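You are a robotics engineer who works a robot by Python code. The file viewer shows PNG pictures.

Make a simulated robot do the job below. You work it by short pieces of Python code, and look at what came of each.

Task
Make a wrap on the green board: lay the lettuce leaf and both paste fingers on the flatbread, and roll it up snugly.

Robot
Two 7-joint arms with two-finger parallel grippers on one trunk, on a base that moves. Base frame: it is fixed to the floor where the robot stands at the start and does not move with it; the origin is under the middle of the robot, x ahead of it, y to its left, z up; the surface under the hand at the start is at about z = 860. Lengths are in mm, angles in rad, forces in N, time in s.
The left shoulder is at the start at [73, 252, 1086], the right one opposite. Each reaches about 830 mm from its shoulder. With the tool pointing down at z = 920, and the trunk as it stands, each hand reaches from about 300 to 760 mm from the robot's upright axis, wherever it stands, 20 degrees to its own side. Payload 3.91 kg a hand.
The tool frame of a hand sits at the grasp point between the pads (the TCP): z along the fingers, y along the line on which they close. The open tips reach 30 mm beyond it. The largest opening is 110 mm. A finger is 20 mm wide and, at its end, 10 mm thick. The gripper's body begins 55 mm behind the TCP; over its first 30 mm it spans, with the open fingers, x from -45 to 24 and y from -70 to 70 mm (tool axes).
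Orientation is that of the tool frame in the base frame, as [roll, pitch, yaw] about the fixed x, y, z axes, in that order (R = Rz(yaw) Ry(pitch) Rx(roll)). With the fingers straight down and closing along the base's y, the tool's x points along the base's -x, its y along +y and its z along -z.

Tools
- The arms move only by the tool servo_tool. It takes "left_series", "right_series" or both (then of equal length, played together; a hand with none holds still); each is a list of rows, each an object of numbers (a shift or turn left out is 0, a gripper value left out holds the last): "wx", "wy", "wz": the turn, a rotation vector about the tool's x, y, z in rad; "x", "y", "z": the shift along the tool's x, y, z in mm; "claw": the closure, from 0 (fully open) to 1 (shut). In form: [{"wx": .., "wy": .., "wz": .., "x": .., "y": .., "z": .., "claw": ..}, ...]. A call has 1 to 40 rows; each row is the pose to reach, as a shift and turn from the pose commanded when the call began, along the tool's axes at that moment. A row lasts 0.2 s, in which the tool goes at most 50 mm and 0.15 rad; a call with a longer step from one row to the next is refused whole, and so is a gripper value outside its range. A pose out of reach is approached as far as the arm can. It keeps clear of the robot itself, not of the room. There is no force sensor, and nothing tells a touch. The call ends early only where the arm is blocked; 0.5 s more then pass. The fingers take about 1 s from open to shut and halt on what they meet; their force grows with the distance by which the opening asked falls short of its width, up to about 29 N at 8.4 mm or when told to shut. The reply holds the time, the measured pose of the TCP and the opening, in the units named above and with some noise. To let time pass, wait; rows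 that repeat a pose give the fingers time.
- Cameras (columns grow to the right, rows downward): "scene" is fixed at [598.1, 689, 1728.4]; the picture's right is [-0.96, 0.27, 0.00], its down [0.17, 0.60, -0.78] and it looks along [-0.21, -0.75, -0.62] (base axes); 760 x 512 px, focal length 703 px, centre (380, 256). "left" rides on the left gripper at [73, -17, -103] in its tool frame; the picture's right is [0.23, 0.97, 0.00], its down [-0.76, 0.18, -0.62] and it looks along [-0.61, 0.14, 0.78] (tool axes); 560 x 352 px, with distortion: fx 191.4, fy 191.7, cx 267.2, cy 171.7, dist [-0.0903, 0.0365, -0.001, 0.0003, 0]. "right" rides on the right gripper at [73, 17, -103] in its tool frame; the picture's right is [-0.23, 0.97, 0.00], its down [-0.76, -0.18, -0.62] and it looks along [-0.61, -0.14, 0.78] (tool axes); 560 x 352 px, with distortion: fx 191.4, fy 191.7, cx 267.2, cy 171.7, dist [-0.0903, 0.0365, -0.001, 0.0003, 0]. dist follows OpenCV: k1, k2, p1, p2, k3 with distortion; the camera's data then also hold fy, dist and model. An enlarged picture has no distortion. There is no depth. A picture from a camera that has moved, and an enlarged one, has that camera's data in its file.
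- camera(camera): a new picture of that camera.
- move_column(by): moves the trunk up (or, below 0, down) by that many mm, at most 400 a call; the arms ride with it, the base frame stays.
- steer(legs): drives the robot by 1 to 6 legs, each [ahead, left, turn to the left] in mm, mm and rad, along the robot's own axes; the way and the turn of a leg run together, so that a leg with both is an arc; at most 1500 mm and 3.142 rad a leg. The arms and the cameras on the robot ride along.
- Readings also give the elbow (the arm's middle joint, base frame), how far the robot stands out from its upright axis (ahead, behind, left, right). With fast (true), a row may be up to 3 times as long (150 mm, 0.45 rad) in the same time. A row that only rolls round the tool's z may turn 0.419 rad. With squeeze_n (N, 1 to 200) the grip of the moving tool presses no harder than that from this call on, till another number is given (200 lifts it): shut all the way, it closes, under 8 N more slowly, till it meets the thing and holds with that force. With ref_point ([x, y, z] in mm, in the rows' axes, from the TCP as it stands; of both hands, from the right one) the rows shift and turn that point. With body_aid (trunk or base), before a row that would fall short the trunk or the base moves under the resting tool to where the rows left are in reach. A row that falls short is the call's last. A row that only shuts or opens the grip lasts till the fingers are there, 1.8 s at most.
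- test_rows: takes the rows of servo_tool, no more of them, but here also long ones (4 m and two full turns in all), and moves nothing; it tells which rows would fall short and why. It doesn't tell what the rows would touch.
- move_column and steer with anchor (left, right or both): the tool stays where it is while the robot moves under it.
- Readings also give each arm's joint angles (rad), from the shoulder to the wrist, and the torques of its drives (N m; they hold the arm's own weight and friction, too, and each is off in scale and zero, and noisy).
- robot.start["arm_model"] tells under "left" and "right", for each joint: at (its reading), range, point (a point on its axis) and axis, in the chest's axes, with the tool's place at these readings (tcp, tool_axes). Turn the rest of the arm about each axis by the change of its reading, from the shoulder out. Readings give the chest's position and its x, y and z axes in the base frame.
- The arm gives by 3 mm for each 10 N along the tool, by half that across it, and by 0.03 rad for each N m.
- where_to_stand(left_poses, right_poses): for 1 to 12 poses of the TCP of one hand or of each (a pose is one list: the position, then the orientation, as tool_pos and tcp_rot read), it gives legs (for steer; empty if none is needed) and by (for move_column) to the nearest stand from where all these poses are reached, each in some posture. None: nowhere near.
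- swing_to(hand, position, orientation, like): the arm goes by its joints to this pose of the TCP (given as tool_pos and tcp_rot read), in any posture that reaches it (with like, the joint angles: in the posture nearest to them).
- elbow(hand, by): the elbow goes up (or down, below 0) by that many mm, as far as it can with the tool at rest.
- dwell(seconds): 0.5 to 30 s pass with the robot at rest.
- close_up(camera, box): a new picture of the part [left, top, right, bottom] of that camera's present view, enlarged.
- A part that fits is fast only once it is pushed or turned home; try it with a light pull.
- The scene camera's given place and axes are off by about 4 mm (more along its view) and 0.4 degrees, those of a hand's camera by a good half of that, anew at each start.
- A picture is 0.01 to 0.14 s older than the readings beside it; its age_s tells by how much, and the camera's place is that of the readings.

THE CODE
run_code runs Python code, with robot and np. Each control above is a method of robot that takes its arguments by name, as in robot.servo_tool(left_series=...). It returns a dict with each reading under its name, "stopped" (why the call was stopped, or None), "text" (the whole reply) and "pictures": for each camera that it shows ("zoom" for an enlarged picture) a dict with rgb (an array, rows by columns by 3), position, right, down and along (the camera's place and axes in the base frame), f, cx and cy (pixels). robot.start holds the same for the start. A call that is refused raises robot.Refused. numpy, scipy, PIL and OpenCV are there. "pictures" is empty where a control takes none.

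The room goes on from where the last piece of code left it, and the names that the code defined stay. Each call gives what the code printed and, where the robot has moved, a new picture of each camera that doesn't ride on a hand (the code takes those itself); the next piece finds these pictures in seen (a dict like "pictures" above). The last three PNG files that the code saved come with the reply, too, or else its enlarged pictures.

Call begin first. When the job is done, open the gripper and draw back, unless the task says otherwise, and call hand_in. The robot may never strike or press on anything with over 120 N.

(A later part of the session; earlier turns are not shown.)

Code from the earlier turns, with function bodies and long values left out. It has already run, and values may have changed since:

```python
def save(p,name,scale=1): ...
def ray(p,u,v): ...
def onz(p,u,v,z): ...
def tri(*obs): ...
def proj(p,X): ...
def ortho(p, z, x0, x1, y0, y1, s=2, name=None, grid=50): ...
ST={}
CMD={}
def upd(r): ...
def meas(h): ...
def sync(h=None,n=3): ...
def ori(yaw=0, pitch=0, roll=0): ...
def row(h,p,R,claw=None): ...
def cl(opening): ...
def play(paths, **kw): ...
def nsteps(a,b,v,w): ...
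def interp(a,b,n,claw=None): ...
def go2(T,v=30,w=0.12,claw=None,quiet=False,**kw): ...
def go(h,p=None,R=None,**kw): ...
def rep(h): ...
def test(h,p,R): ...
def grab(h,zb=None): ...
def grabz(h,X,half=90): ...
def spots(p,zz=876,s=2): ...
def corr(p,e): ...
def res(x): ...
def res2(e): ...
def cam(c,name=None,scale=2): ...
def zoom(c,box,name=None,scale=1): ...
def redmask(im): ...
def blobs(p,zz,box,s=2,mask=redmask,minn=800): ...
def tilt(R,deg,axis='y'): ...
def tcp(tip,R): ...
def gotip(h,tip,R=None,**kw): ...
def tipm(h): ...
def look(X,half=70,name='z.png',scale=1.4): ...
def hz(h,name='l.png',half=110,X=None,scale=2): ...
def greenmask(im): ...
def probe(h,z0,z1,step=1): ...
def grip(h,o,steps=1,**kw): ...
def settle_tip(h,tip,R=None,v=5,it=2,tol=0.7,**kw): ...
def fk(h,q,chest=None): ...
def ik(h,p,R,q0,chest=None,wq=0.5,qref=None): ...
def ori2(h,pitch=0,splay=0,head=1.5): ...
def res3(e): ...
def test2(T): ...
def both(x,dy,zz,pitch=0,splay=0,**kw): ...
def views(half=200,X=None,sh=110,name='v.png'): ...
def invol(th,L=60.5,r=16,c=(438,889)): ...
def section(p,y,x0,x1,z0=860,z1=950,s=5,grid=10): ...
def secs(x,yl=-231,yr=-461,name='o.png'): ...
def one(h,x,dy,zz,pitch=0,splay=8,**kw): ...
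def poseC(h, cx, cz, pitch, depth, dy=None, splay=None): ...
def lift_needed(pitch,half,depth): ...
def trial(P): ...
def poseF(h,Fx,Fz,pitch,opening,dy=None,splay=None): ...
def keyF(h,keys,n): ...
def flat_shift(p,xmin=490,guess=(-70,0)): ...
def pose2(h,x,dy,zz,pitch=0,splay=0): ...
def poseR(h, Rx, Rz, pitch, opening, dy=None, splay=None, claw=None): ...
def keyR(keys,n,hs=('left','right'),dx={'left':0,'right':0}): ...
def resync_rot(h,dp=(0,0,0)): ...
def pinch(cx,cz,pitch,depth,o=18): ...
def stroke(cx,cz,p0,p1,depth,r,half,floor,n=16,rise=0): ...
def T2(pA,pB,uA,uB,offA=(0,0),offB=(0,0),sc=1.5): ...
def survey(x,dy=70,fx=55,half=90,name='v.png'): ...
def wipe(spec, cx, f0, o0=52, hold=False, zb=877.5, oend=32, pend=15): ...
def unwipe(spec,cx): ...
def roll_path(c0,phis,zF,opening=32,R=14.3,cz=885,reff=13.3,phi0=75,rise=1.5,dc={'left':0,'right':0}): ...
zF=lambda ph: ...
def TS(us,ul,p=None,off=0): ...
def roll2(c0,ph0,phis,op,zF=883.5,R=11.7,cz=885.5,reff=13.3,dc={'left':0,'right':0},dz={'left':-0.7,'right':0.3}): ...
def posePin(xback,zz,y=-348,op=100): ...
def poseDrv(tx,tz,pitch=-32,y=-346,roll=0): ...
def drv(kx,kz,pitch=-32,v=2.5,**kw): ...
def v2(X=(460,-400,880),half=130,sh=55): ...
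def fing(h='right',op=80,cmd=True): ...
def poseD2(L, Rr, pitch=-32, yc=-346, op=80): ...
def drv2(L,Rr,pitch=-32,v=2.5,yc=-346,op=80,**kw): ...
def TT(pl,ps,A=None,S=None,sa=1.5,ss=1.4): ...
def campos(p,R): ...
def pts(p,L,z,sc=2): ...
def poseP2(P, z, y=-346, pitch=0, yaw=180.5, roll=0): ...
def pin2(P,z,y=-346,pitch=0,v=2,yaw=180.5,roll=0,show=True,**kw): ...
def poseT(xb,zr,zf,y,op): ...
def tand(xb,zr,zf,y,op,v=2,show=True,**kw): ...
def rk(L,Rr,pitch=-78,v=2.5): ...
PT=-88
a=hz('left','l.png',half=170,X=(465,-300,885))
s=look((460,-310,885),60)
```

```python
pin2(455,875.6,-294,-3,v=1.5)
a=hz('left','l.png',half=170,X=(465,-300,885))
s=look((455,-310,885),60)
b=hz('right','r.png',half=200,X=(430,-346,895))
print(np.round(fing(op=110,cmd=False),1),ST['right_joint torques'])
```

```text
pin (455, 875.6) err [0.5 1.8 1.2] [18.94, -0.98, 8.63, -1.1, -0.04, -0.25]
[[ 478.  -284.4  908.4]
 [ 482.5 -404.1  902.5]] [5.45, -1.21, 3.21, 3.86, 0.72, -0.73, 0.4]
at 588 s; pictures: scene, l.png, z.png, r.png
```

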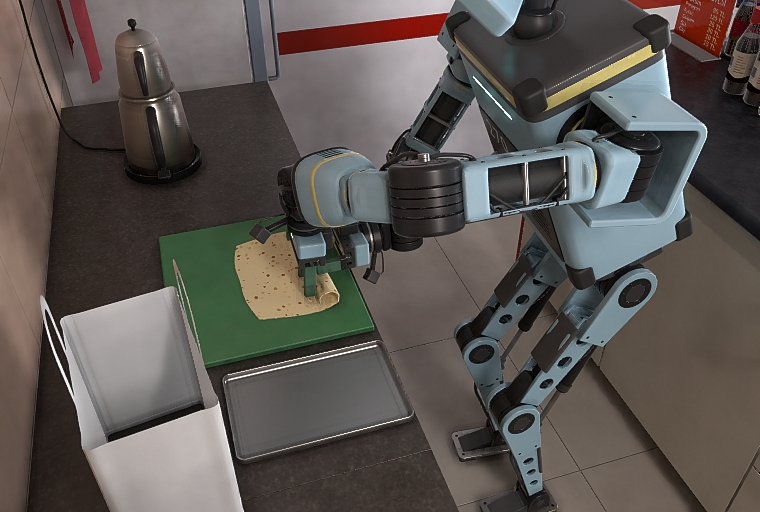

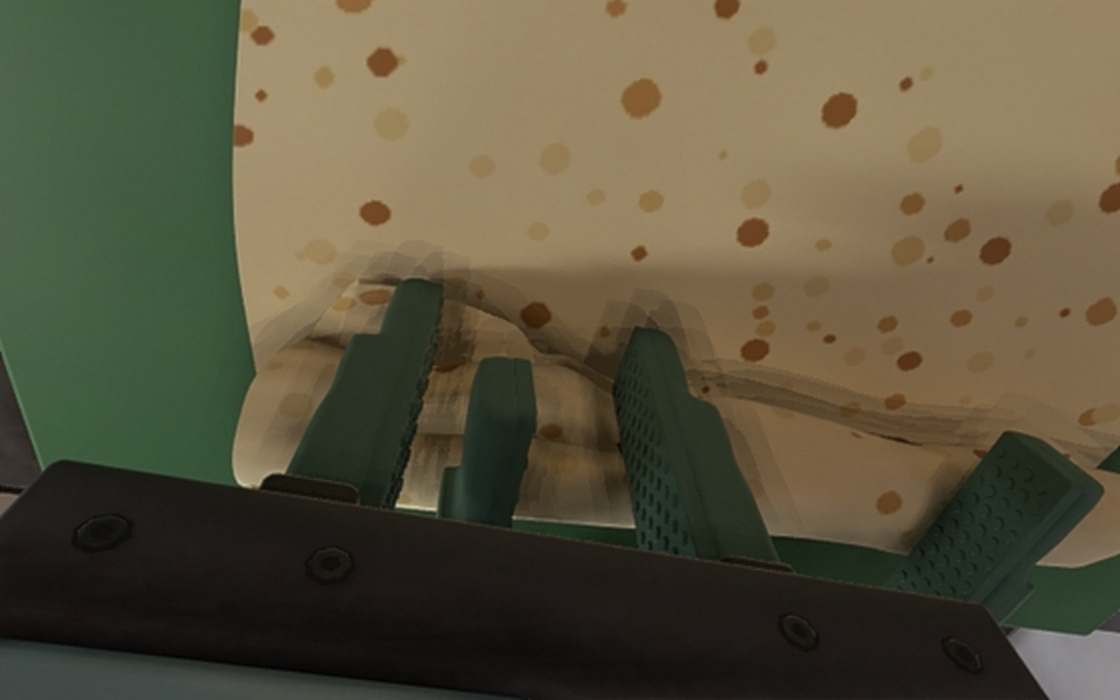

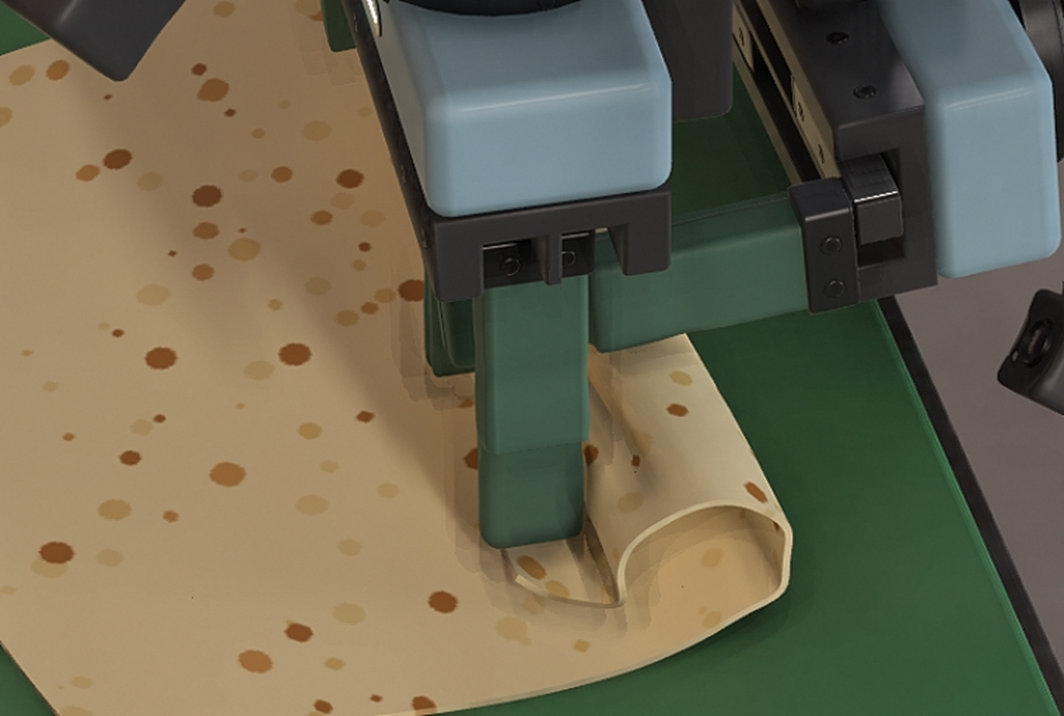

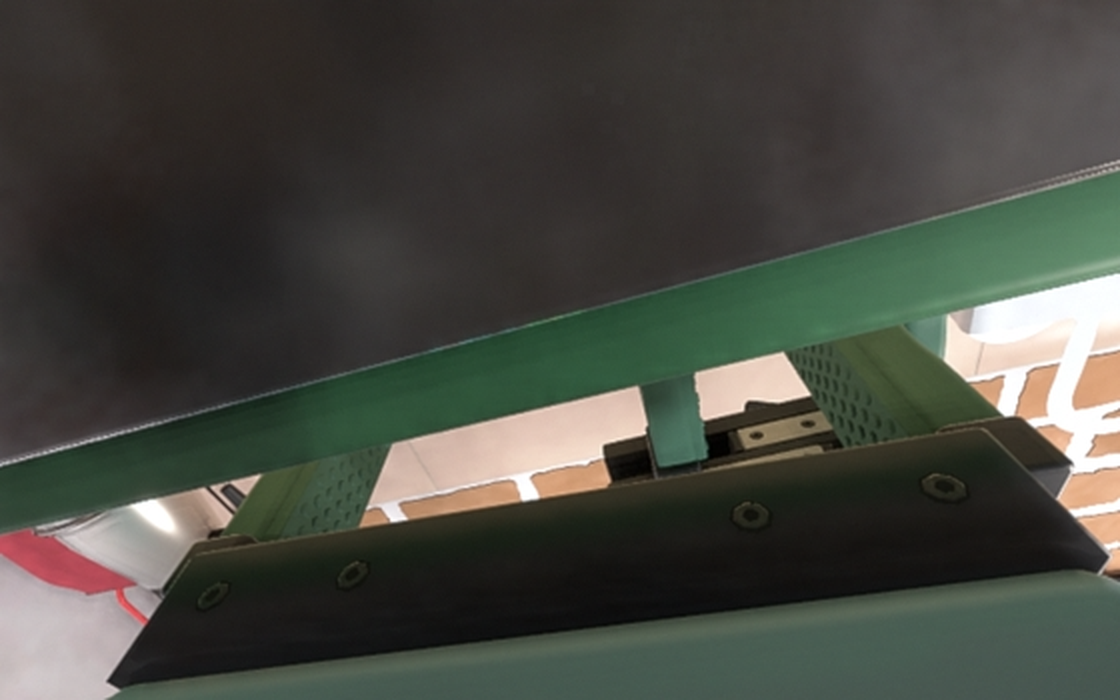

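```python
def rkc(psi,zL,zR,xc=448.,d=33.,yR=-406.,pitch=-88):
    p=np.radians(psi); u=np.array([np.cos(p),np.sin(p)]); n=np.array([-u[1],u[0]])
    cR=np.array([xc,yR])+d*u; cL=cR+120*n
    return poseD2((cL[0],zL),(cR[0],zR),pitch,yc=(cL[1]+cR[1])/2,op=110)
def rkg(*a_,v=2.5,w=0.03,**k):
    go('right',*rkc(*a_,**k),v=v,w=w,quiet=True)
    tq=ST['right_joint torques']
    print(a_,k,'err',(meas('right')[0]-CMD['right'][0]).round(1),np.round(fing(op=110,cmd=False),1).tolist(),tq[3:],'cam',campos(*meas('right')[:2]).round(0))
print(test2({'right':rkc(17,908,899)}))
rkg(2.4,912,899)
rkg(9,912,899,v=4,w=0.04)
rkg(16.5,912,899,v=4,w=0.04)
a=hz('left','l.png',half=170,X=(465,-300,885))
s=look((450,-330,885),70)
```

```text
every row is in reach
(2.4, 912, 899) {} err [0.1 0.7 2.3] [[476.2, -284.5, 913.1], [481.1, -404.0, 902.9]] [5.3, 0.39, -0.26, 0.33] cam [ 343. -328.  850.]
(9, 912, 899) {} err [-0.   0.2  2.4] [[462.2, -282.7, 913.5], [480.5, -400.8, 902.7]] [4.58, 0.7, -0.07, 0.34] cam [ 335. -340.  849.]
(16.5, 912, 899) {} err [0.9 0.2 2.7] [[446.9, -281.9, 913.7], [480.6, -396.6, 903.2]] [4.53, 0.64, -0.06, 0.38] cam [ 329. -355.  849.]
at 591 s; pictures: scene, l.png, z.png
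```

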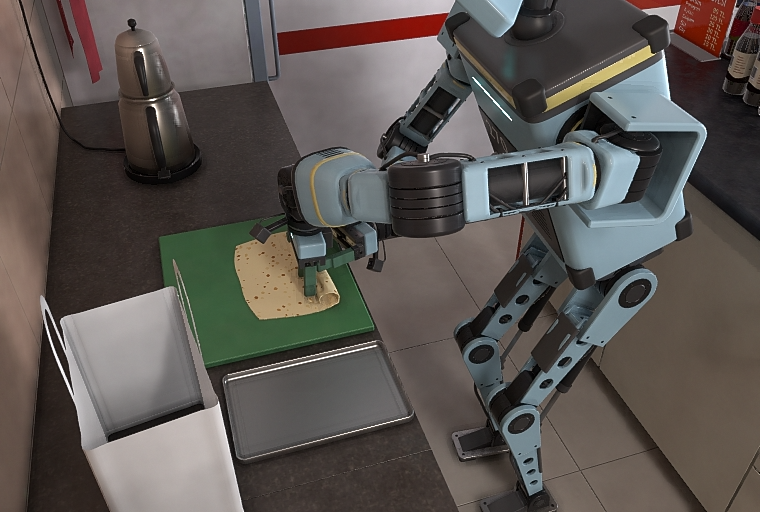

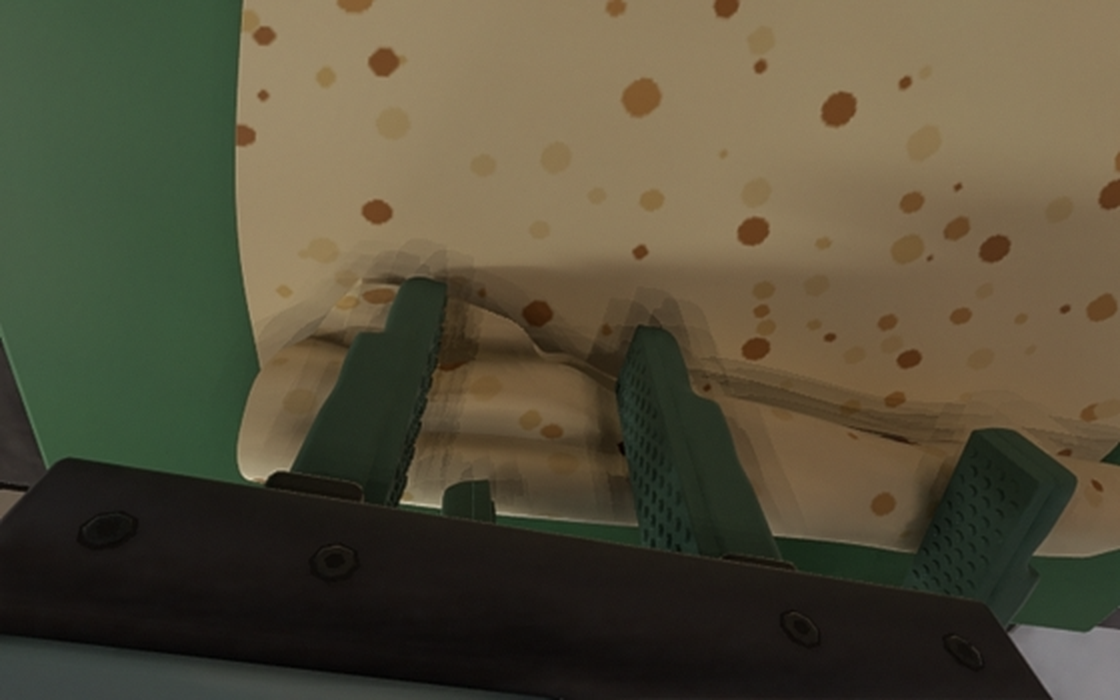

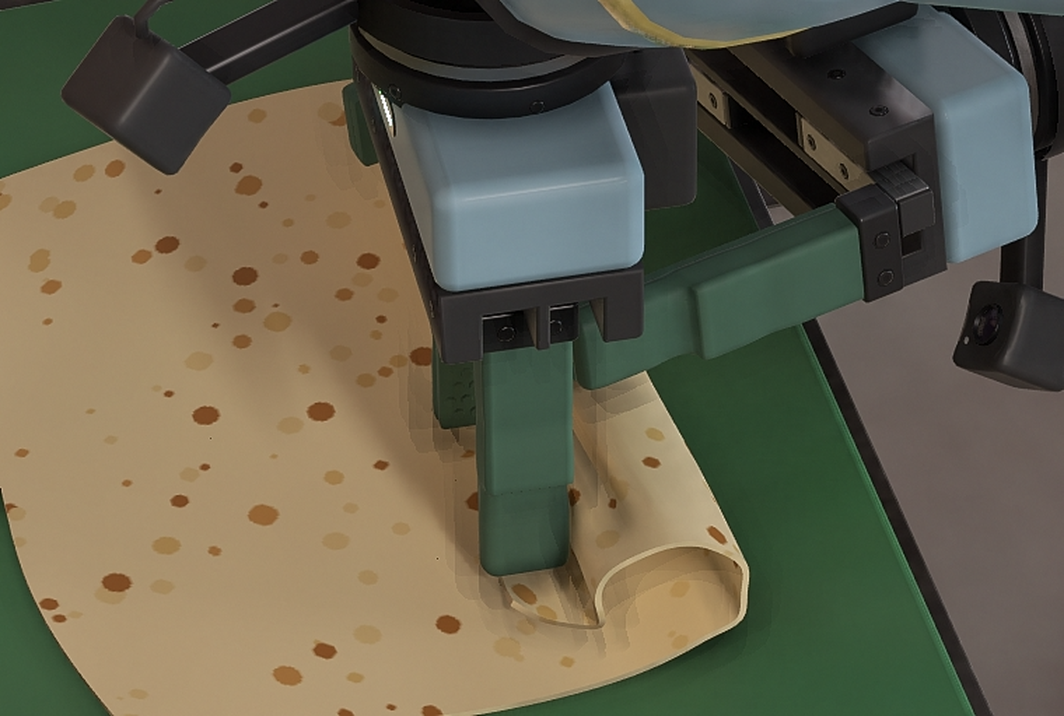

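```python
for z_ in (905,900,896,893):
    rkg(17,z_,898.5)
a=hz('left','l.png',half=170,X=(465,-300,885))
s=look((450,-330,885),70)
```

```text
(17, 905, 898.5) {} err [-0.4 -0.4  2.7] [[444.6, -282.3, 906.7], [479.2, -397.1, 902.9]] [4.22, 0.78, -0.27, 0.4] cam [ 328. -360.  844.]
(17, 900, 898.5) {} err [ 1.  -0.2  3.4] [[445.5, -281.9, 902.6], [480.9, -396.6, 903.3]] [3.88, 0.86, -0.39, 0.41] cam [ 330. -363.  843.]
(17, 896, 898.5) {} err [1.7 0.1 2.3] [[446.3, -281.6, 898.2], [481.4, -396.3, 901.8]] [2.86, 1.06, -0.18, 0.21] cam [ 331. -364.  840.]
(17, 893, 898.5) {} err [1.3 0.  3.7] [[446.0, -281.5, 897.7], [480.9, -396.2, 902.3]] [1.89, 1.06, -0.32, -0.12] cam [ 331. -364.  840.]
at 594 s; pictures: scene, l.png, z.png
```

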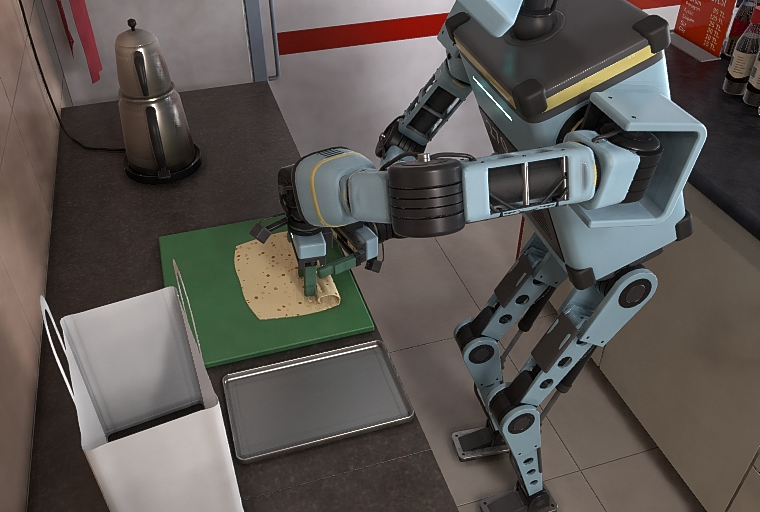

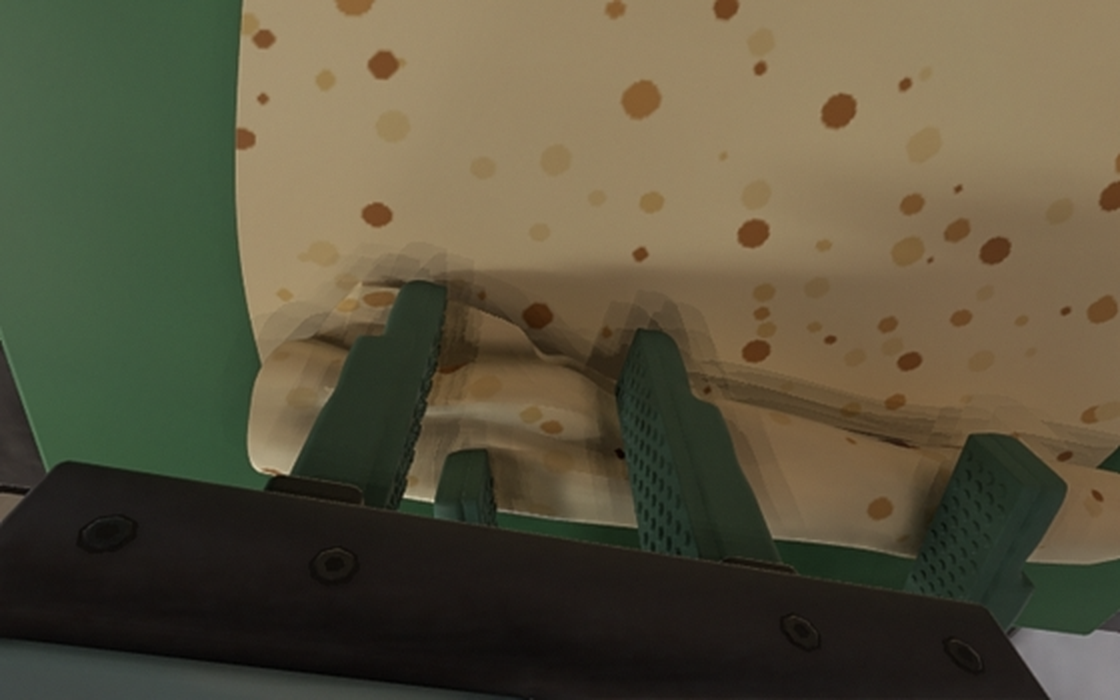

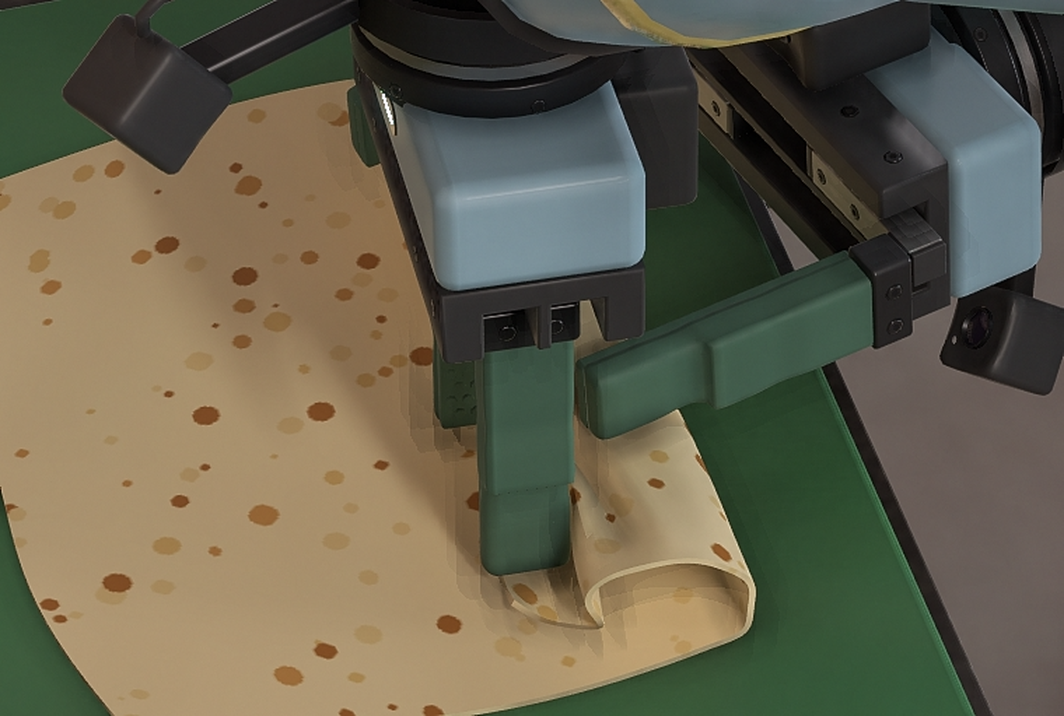

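```python
pin2(456.5,878.3,-294,-3,v=1.5)
pin2(463,878.5,-294,-3,v=2,show=False)
pin2(470,878.5,-294,-3,v=2,show=False)
pin2(470,874.8,-294,-3,v=1.5)
a=hz('left','l.png',half=170,X=(465,-300,885))
s=look((450,-330,885),70)
```

```text
pin (456.5, 878.3) err [ 0.8  1.5 -0.3] [19.08, -0.22, 9.37, -1.08, 0.02, -0.11]
pin (470, 874.8) err [-0.6 -0.3  1. ] [19.38, -0.83, 8.23, -1.75, -0.1, -0.1]
at 598 s; pictures: scene, l.png, z.png
```

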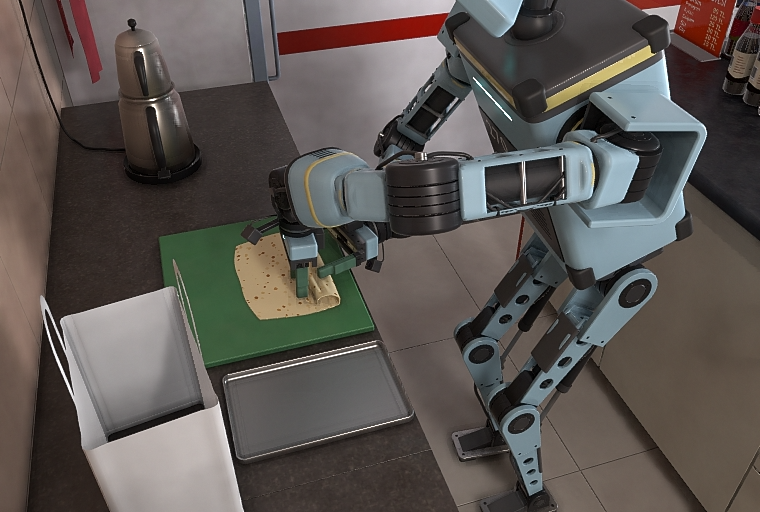

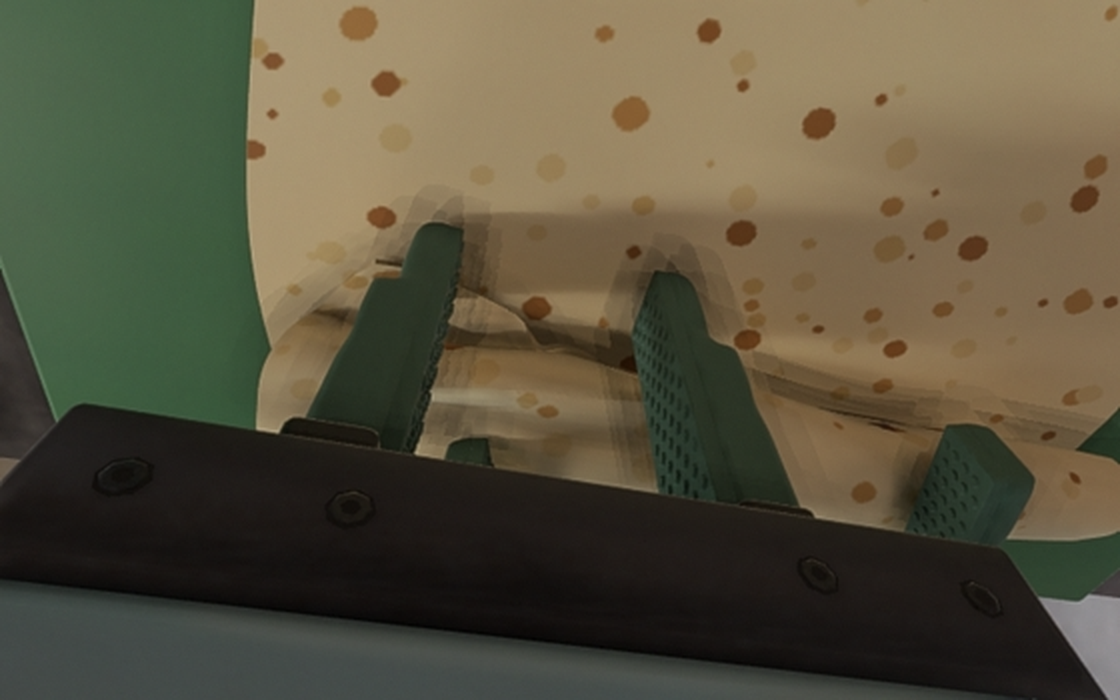

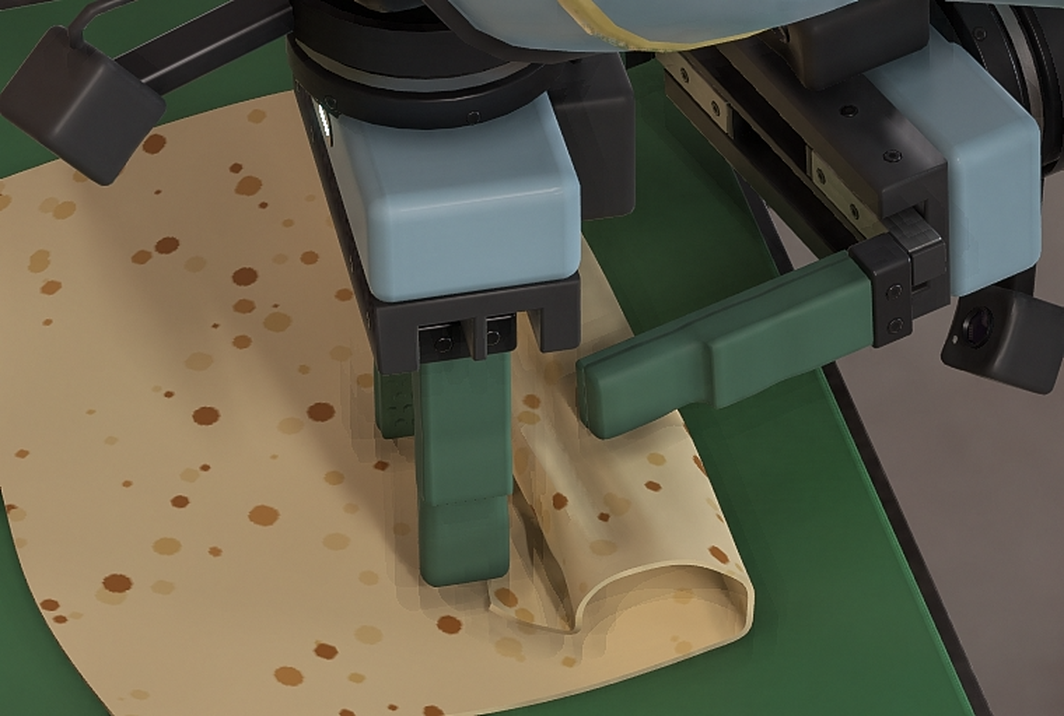

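```python
rkg(14,893,898.5)
rkg(11.5,893.2,898.5)
a=hz('left','l.png',half=170,X=(465,-300,885))
s=look((450,-330,885),70)
```

```text
(14, 893, 898.5) {} err [-1.   0.4  4. ] [[450.3, -281.2, 897.7], [479.0, -397.6, 902.5]] [1.09, 1.01, -0.44, -0.16] cam [ 330. -357.  840.]
(11.5, 893.2, 898.5) {} err [-2.9  0.3  4.8] [[453.1, -281.3, 898.9], [478.1, -398.6, 903.4]] [0.37, 0.92, -1.03, -0.16] cam [ 331. -353.  841.]
at 600 s; pictures: scene, l.png, z.png
```

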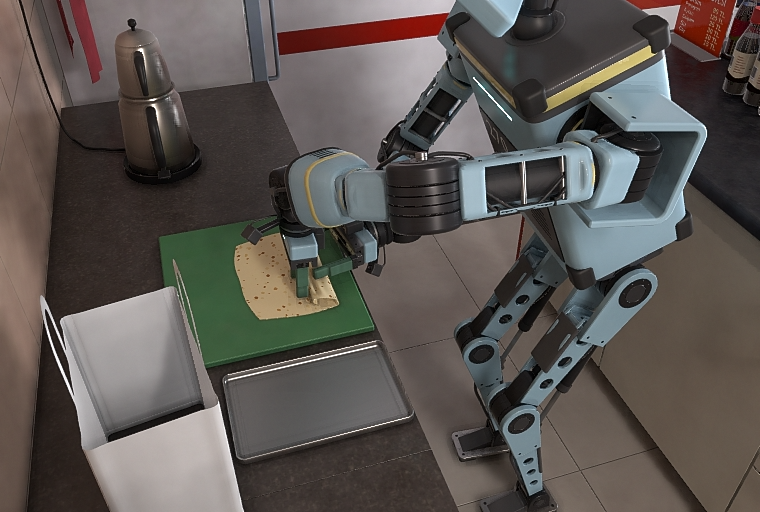

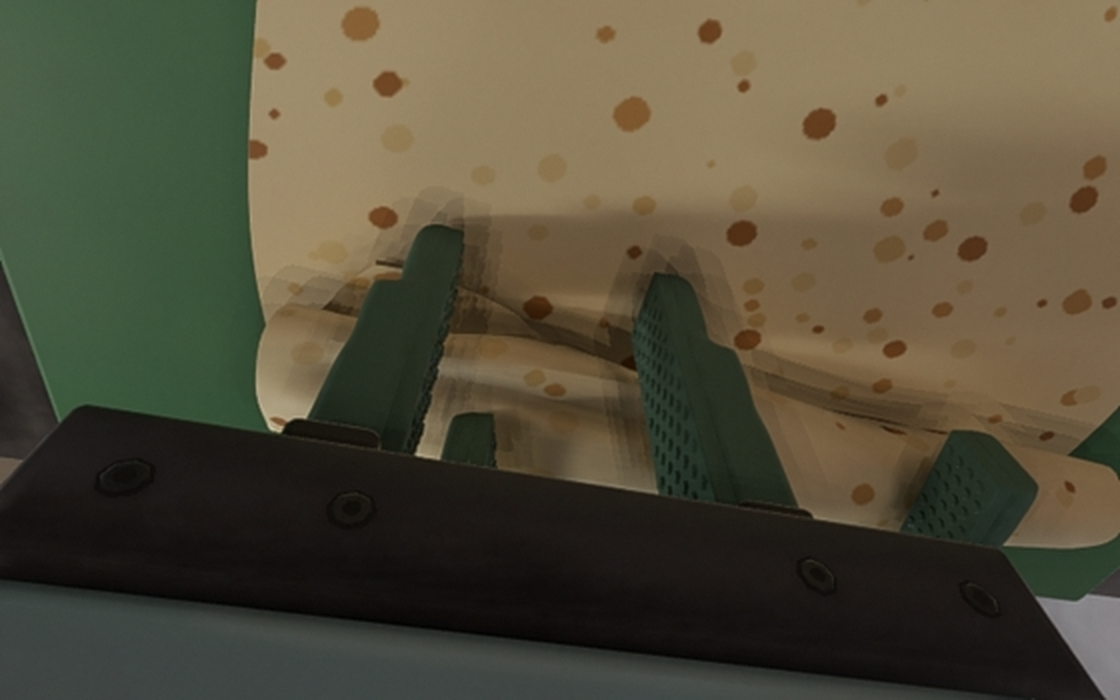

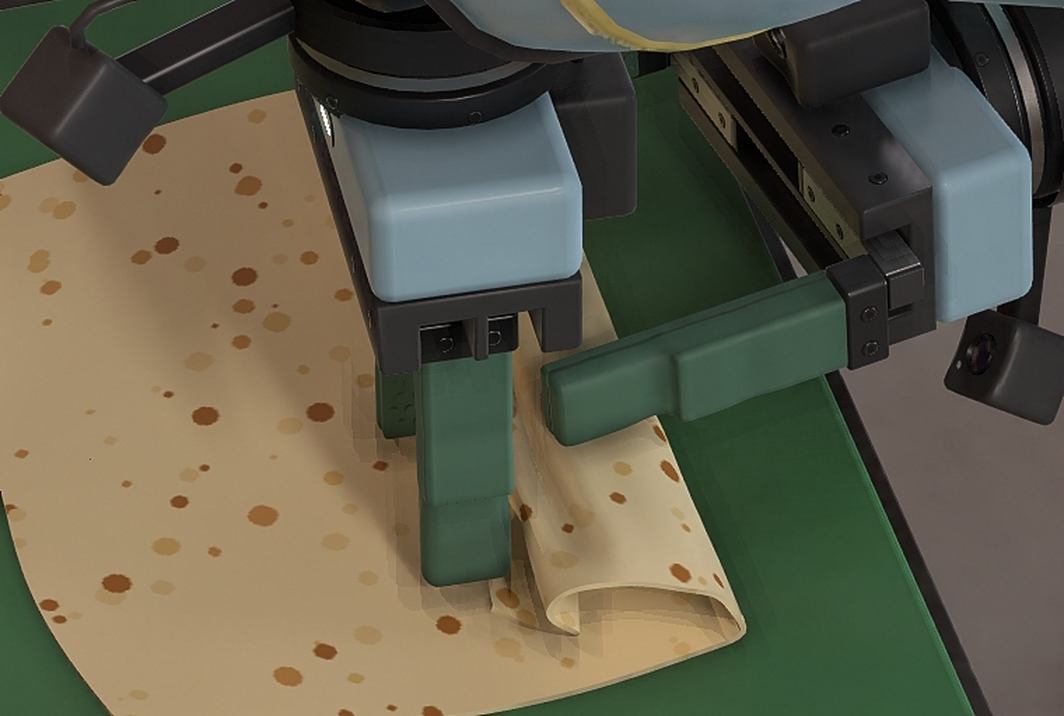

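```python
print('back',[onz(s,u/1.4,v/1.4,886).round(0).tolist() for u,v in [(746,625),(700,520),(660,420),(615,330),(585,255)]])
print('left end',[onz(s,u/1.4,v/1.4,z_).round(0).tolist() for u,v,z_ in [(548,612,884),(577,632,877),(490,608,878)]])
print('front',pts(a,[(290,305),(350,317),(455,333),(540,338),(630,368),(780,398),(900,432),(1080,455)],882))
for n,pl,ps in [('sp',(276,422),(680,573)),('sp2',(308,353),(562,559))]: print(n,TT(pl,ps,sa=2))
```

```text
back [[422.0, -221.0, 886.0], [424.0, -260.0, 886.0], [425.0, -299.0, 886.0], [428.0, -336.0, 886.0], [429.0, -367.0, 886.0]]
left end [[465.0, -240.0, 884.0], [459.0, -239.0, 877.0], [477.0, -252.0, 878.0]]
front [[462.0, -231.0], [462.0, -245.0], [463.0, -272.0], [466.0, -294.0], [462.0, -320.0], [461.0, -365.0], [457.0, -406.0], [460.0, -468.0]]
sp (array([ 435.2, -231.3,  896.3]), [0.2, 0.2])
sp2 (array([ 461.1, -240.4,  899.4]), [0.2, 0.2])
at 600 s; pictures: none, as the robot has not moved
```

```python
rkg(8.5,893.7,898.5)
a0=hz('left','l0.png',half=170,X=(465,-300,885))
pin2(471,878,-294,-3,v=1.5,show=False)
pin2(492,882,-294,-3,v=5,show=False)
rkg(5.5,894.2,898.5)
rkg(2.5,894.7,898.5)
a=hz('left','l.png',half=170,X=(470,-300,885))
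s=look((450,-330,885),70)
```

```text
(8.5, 893.7, 898.5) {} err [-1.7  0.2  5.9] [[460.7, -281.9, 900.6], [479.6, -400.4, 904.2]] [0.26, 0.9, -1.17, -0.14] cam [ 335. -347.  842.]
(5.5, 894.2, 898.5) {} err [-1.   1.8  5.2] [[468.2, -281.4, 900.4], [480.3, -400.7, 903.4]] [1.21, 0.93, -0.8, -0.18] cam [ 339. -339.  842.]
(2.5, 894.7, 898.5) {} err [-1.1  0.3  5.9] [[474.2, -284.0, 902.1], [480.6, -403.8, 904.1]] [0.75, 1.29, -1.11, -0.27] cam [ 343. -335.  842.]
at 605 s; pictures: scene, l0.png, l.png, z.png
```

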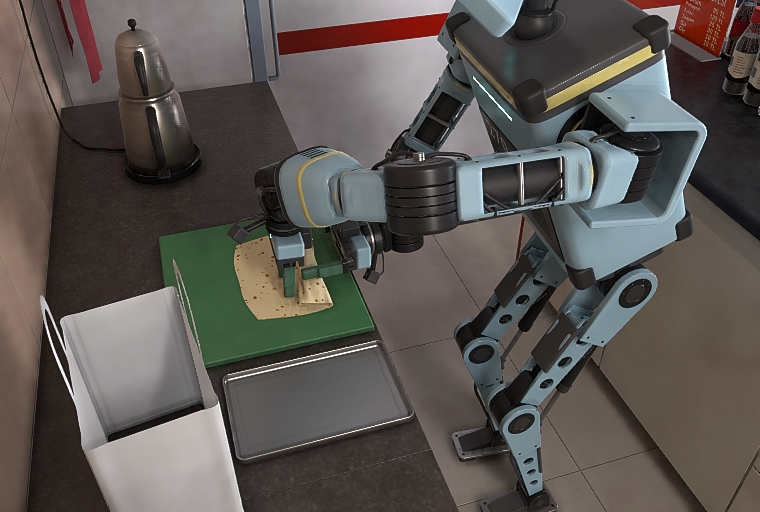

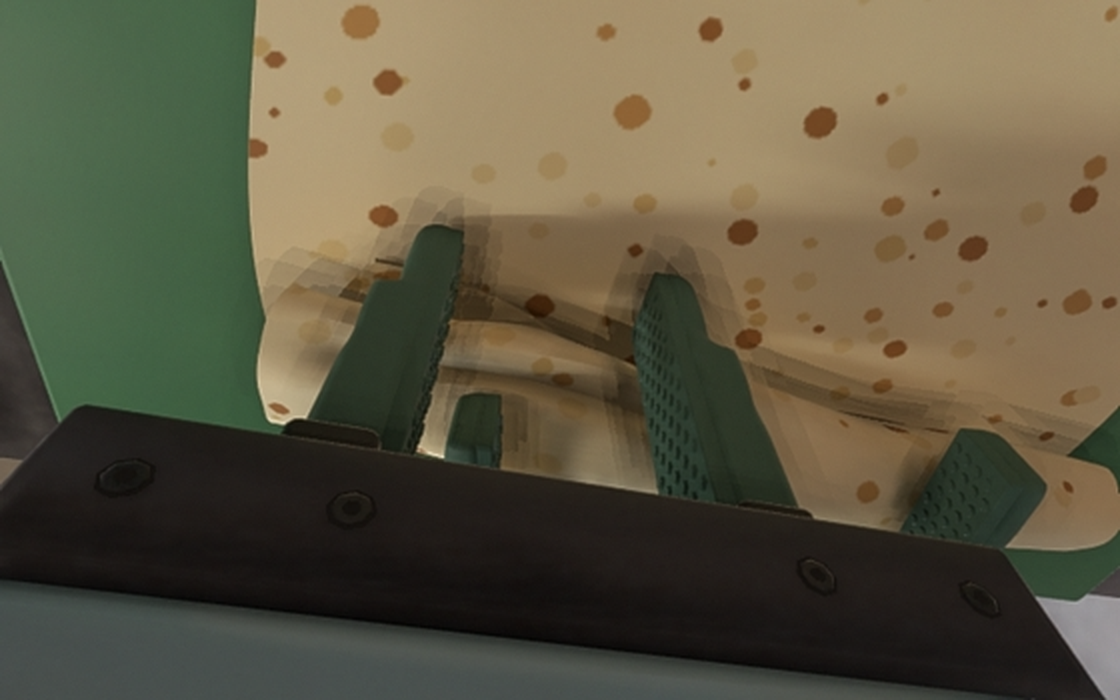

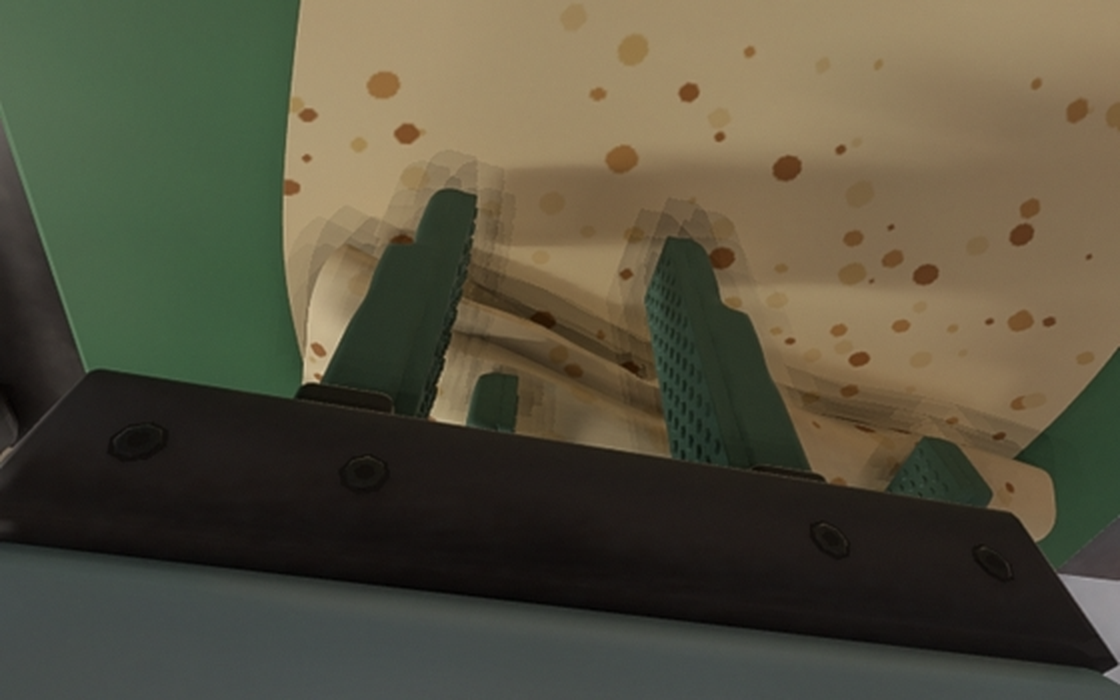

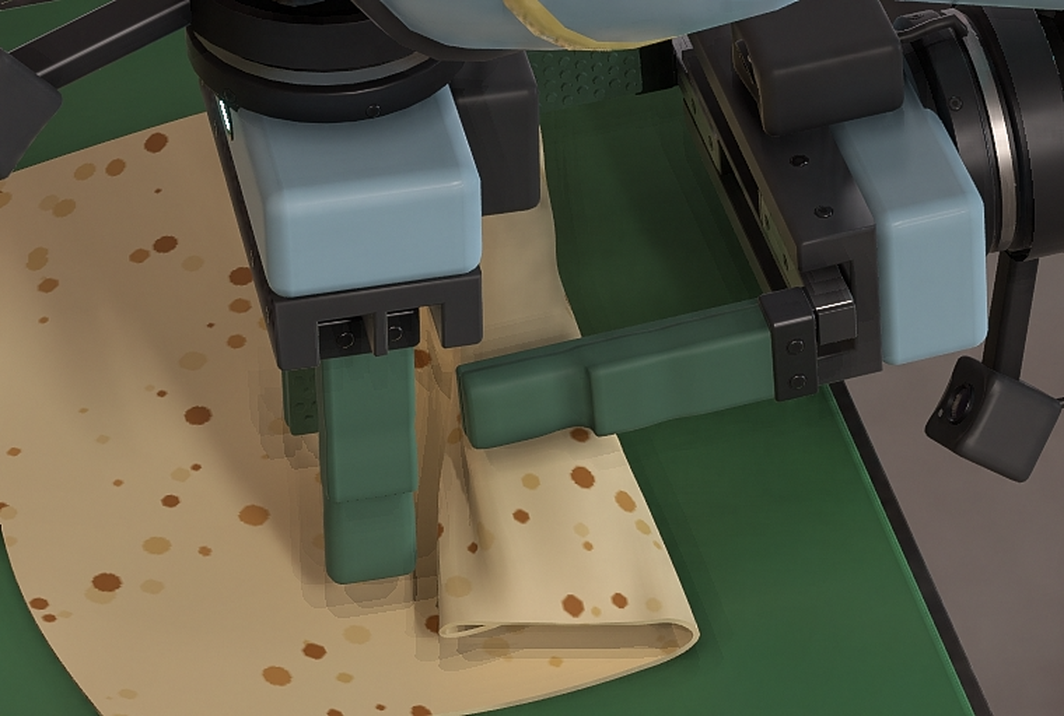

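```python
pin2(515,908,-320,0,v=7,claw=cl(110),show=False)
a=hz('left','l.png',half=150,X=(470,-330,885))
s=look((455,-340,885),75)
print('back',[onz(s,u/1.4,v/1.4,886).round(0).tolist() for u,v in []])
```

```text
back []
at 607 s; pictures: scene, l.png, z.png
```

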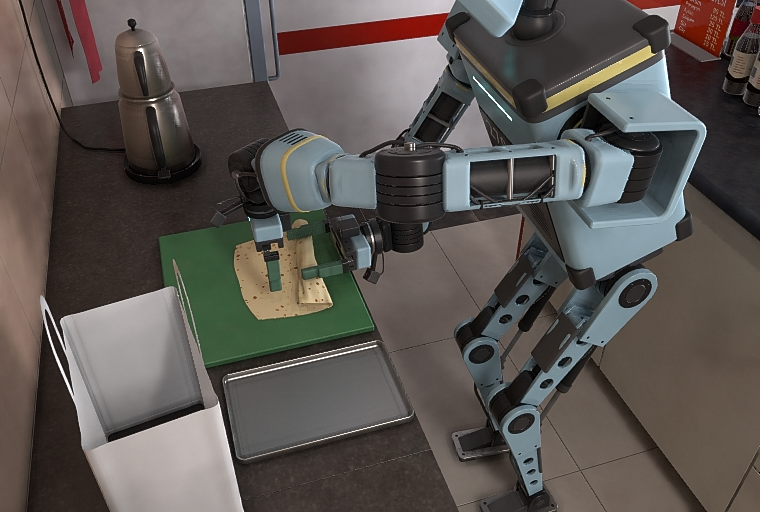

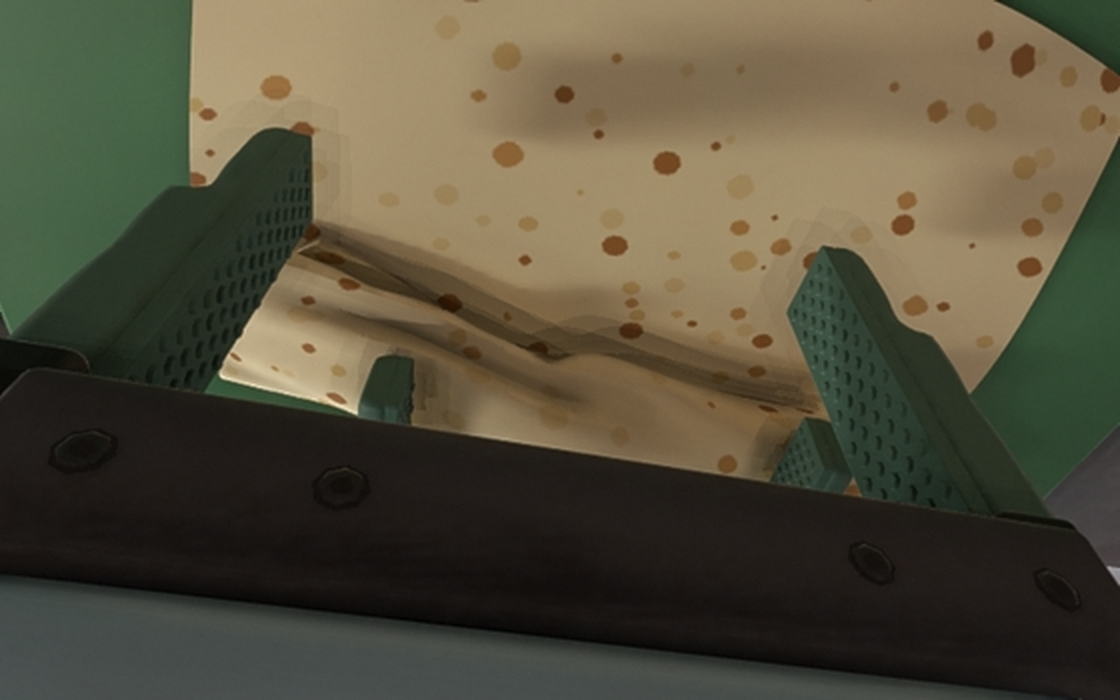

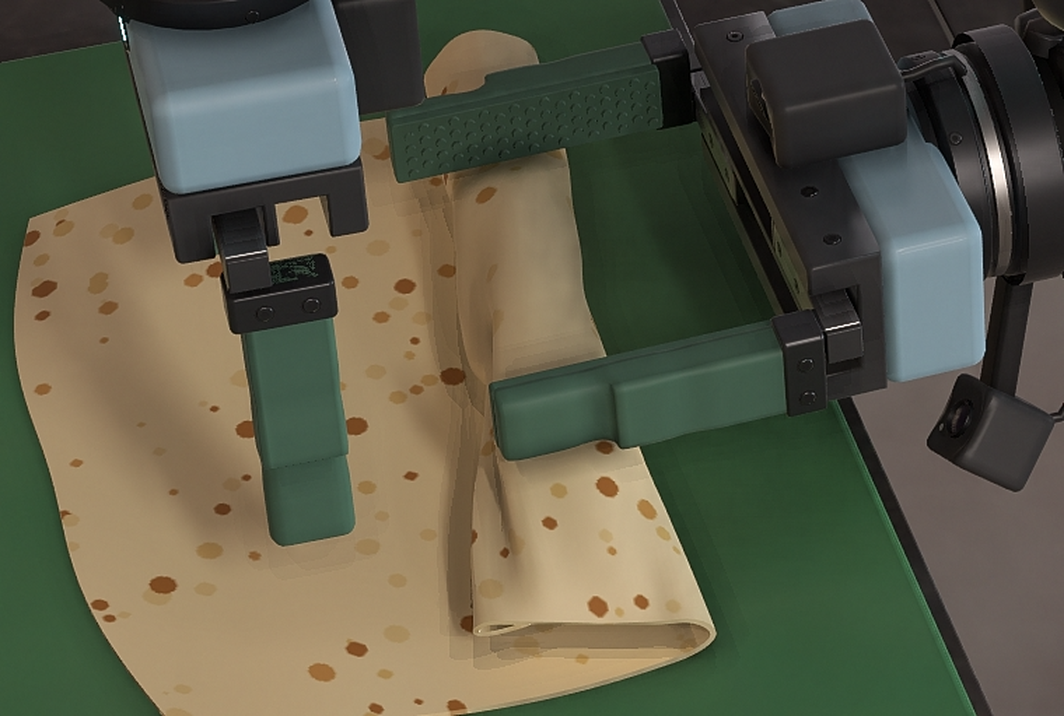

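```python
print('back',[onz(s,u/1.4,v/1.4,886).round(0).tolist() for u,v in [(715,632),(680,540),(640,450),(606,355),(583,290),(567,150),(535,55)]])
print('front scene',[onz(s,u/1.4,v/1.4,886).round(0).tolist() for u,v in [(474,630),(474,530),(480,440),(484,400),(462,340),(455,260),(450,180),(425,85)]])
print('front',pts(a,[(300,250),(400,292),(500,338),(560,356),(620,352),(720,392),(810,411)],882))
print('groove',pts(a,[(300,305),(400,330),(480,370),(560,400)],890))
s2=look((460,-235,885),30)
```

```text
back [[434.0, -221.0, 886.0], [434.0, -258.0, 886.0], [436.0, -295.0, 886.0], [437.0, -336.0, 886.0], [437.0, -365.0, 886.0], [428.0, -428.0, 886.0], [427.0, -475.0, 886.0]]
front scene [[491.0, -239.0, 886.0], [484.0, -276.0, 886.0], [476.0, -311.0, 886.0], [471.0, -327.0, 886.0], [472.0, -353.0, 886.0], [468.0, -388.0, 886.0], [462.0, -424.0, 886.0], [461.0, -470.0, 886.0]]
front [[487.0, -251.0], [479.0, -279.0], [468.0, -310.0], [465.0, -330.0], [470.0, -348.0], [461.0, -384.0], [459.0, -417.0]]
groove [[474.0, -254.0], [471.0, -281.0], [461.0, -306.0], [454.0, -332.0]]
at 607 s; pictures: z.png
```

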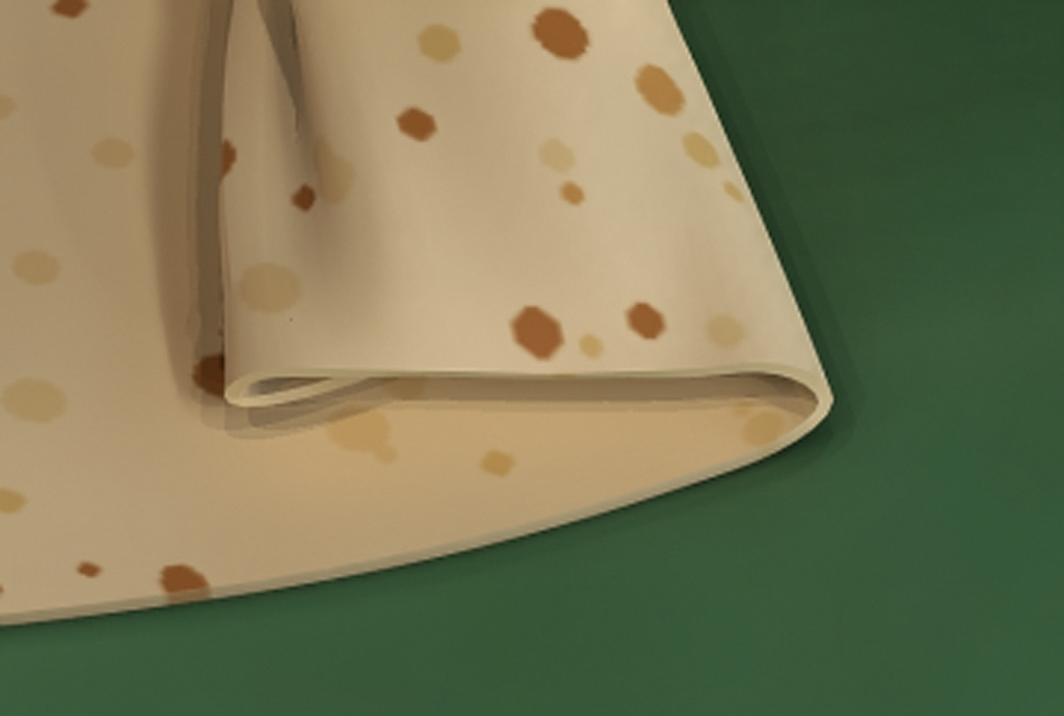

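```python
rkg(-0.5,895.5,898.5)
rkg(-3,896,898.5,d=34)
rkg(-5,896.5,898.5,d=34)
a=hz('left','l.png',half=150,X=(470,-330,885))
s=look((455,-340,885),75)
```

```text
(-0.5, 895.5, 898.5) {} err [-0.9  0.1  4.6] [[481.1, -286.0, 901.3], [480.5, -406.0, 902.7]] [0.45, 1.41, -0.8, -0.2] cam [ 347. -329.  842.]
(-3, 896, 898.5) {'d': 34} err [-1.1  1.7  5.4] [[487.0, -286.0, 902.5], [481.4, -405.8, 903.9]] [1.66, 1.15, -0.61, -0.18] cam [ 351. -323.  842.]
(-5, 896.5, 898.5) {'d': 34} err [-0.3  0.6  4.8] [[492.3, -288.7, 902.3], [481.7, -408.3, 903.2]] [1.85, 1.16, -0.69, -0.1] cam [ 355. -320.  842.]
at 609 s; pictures: scene, l.png, z.png
```

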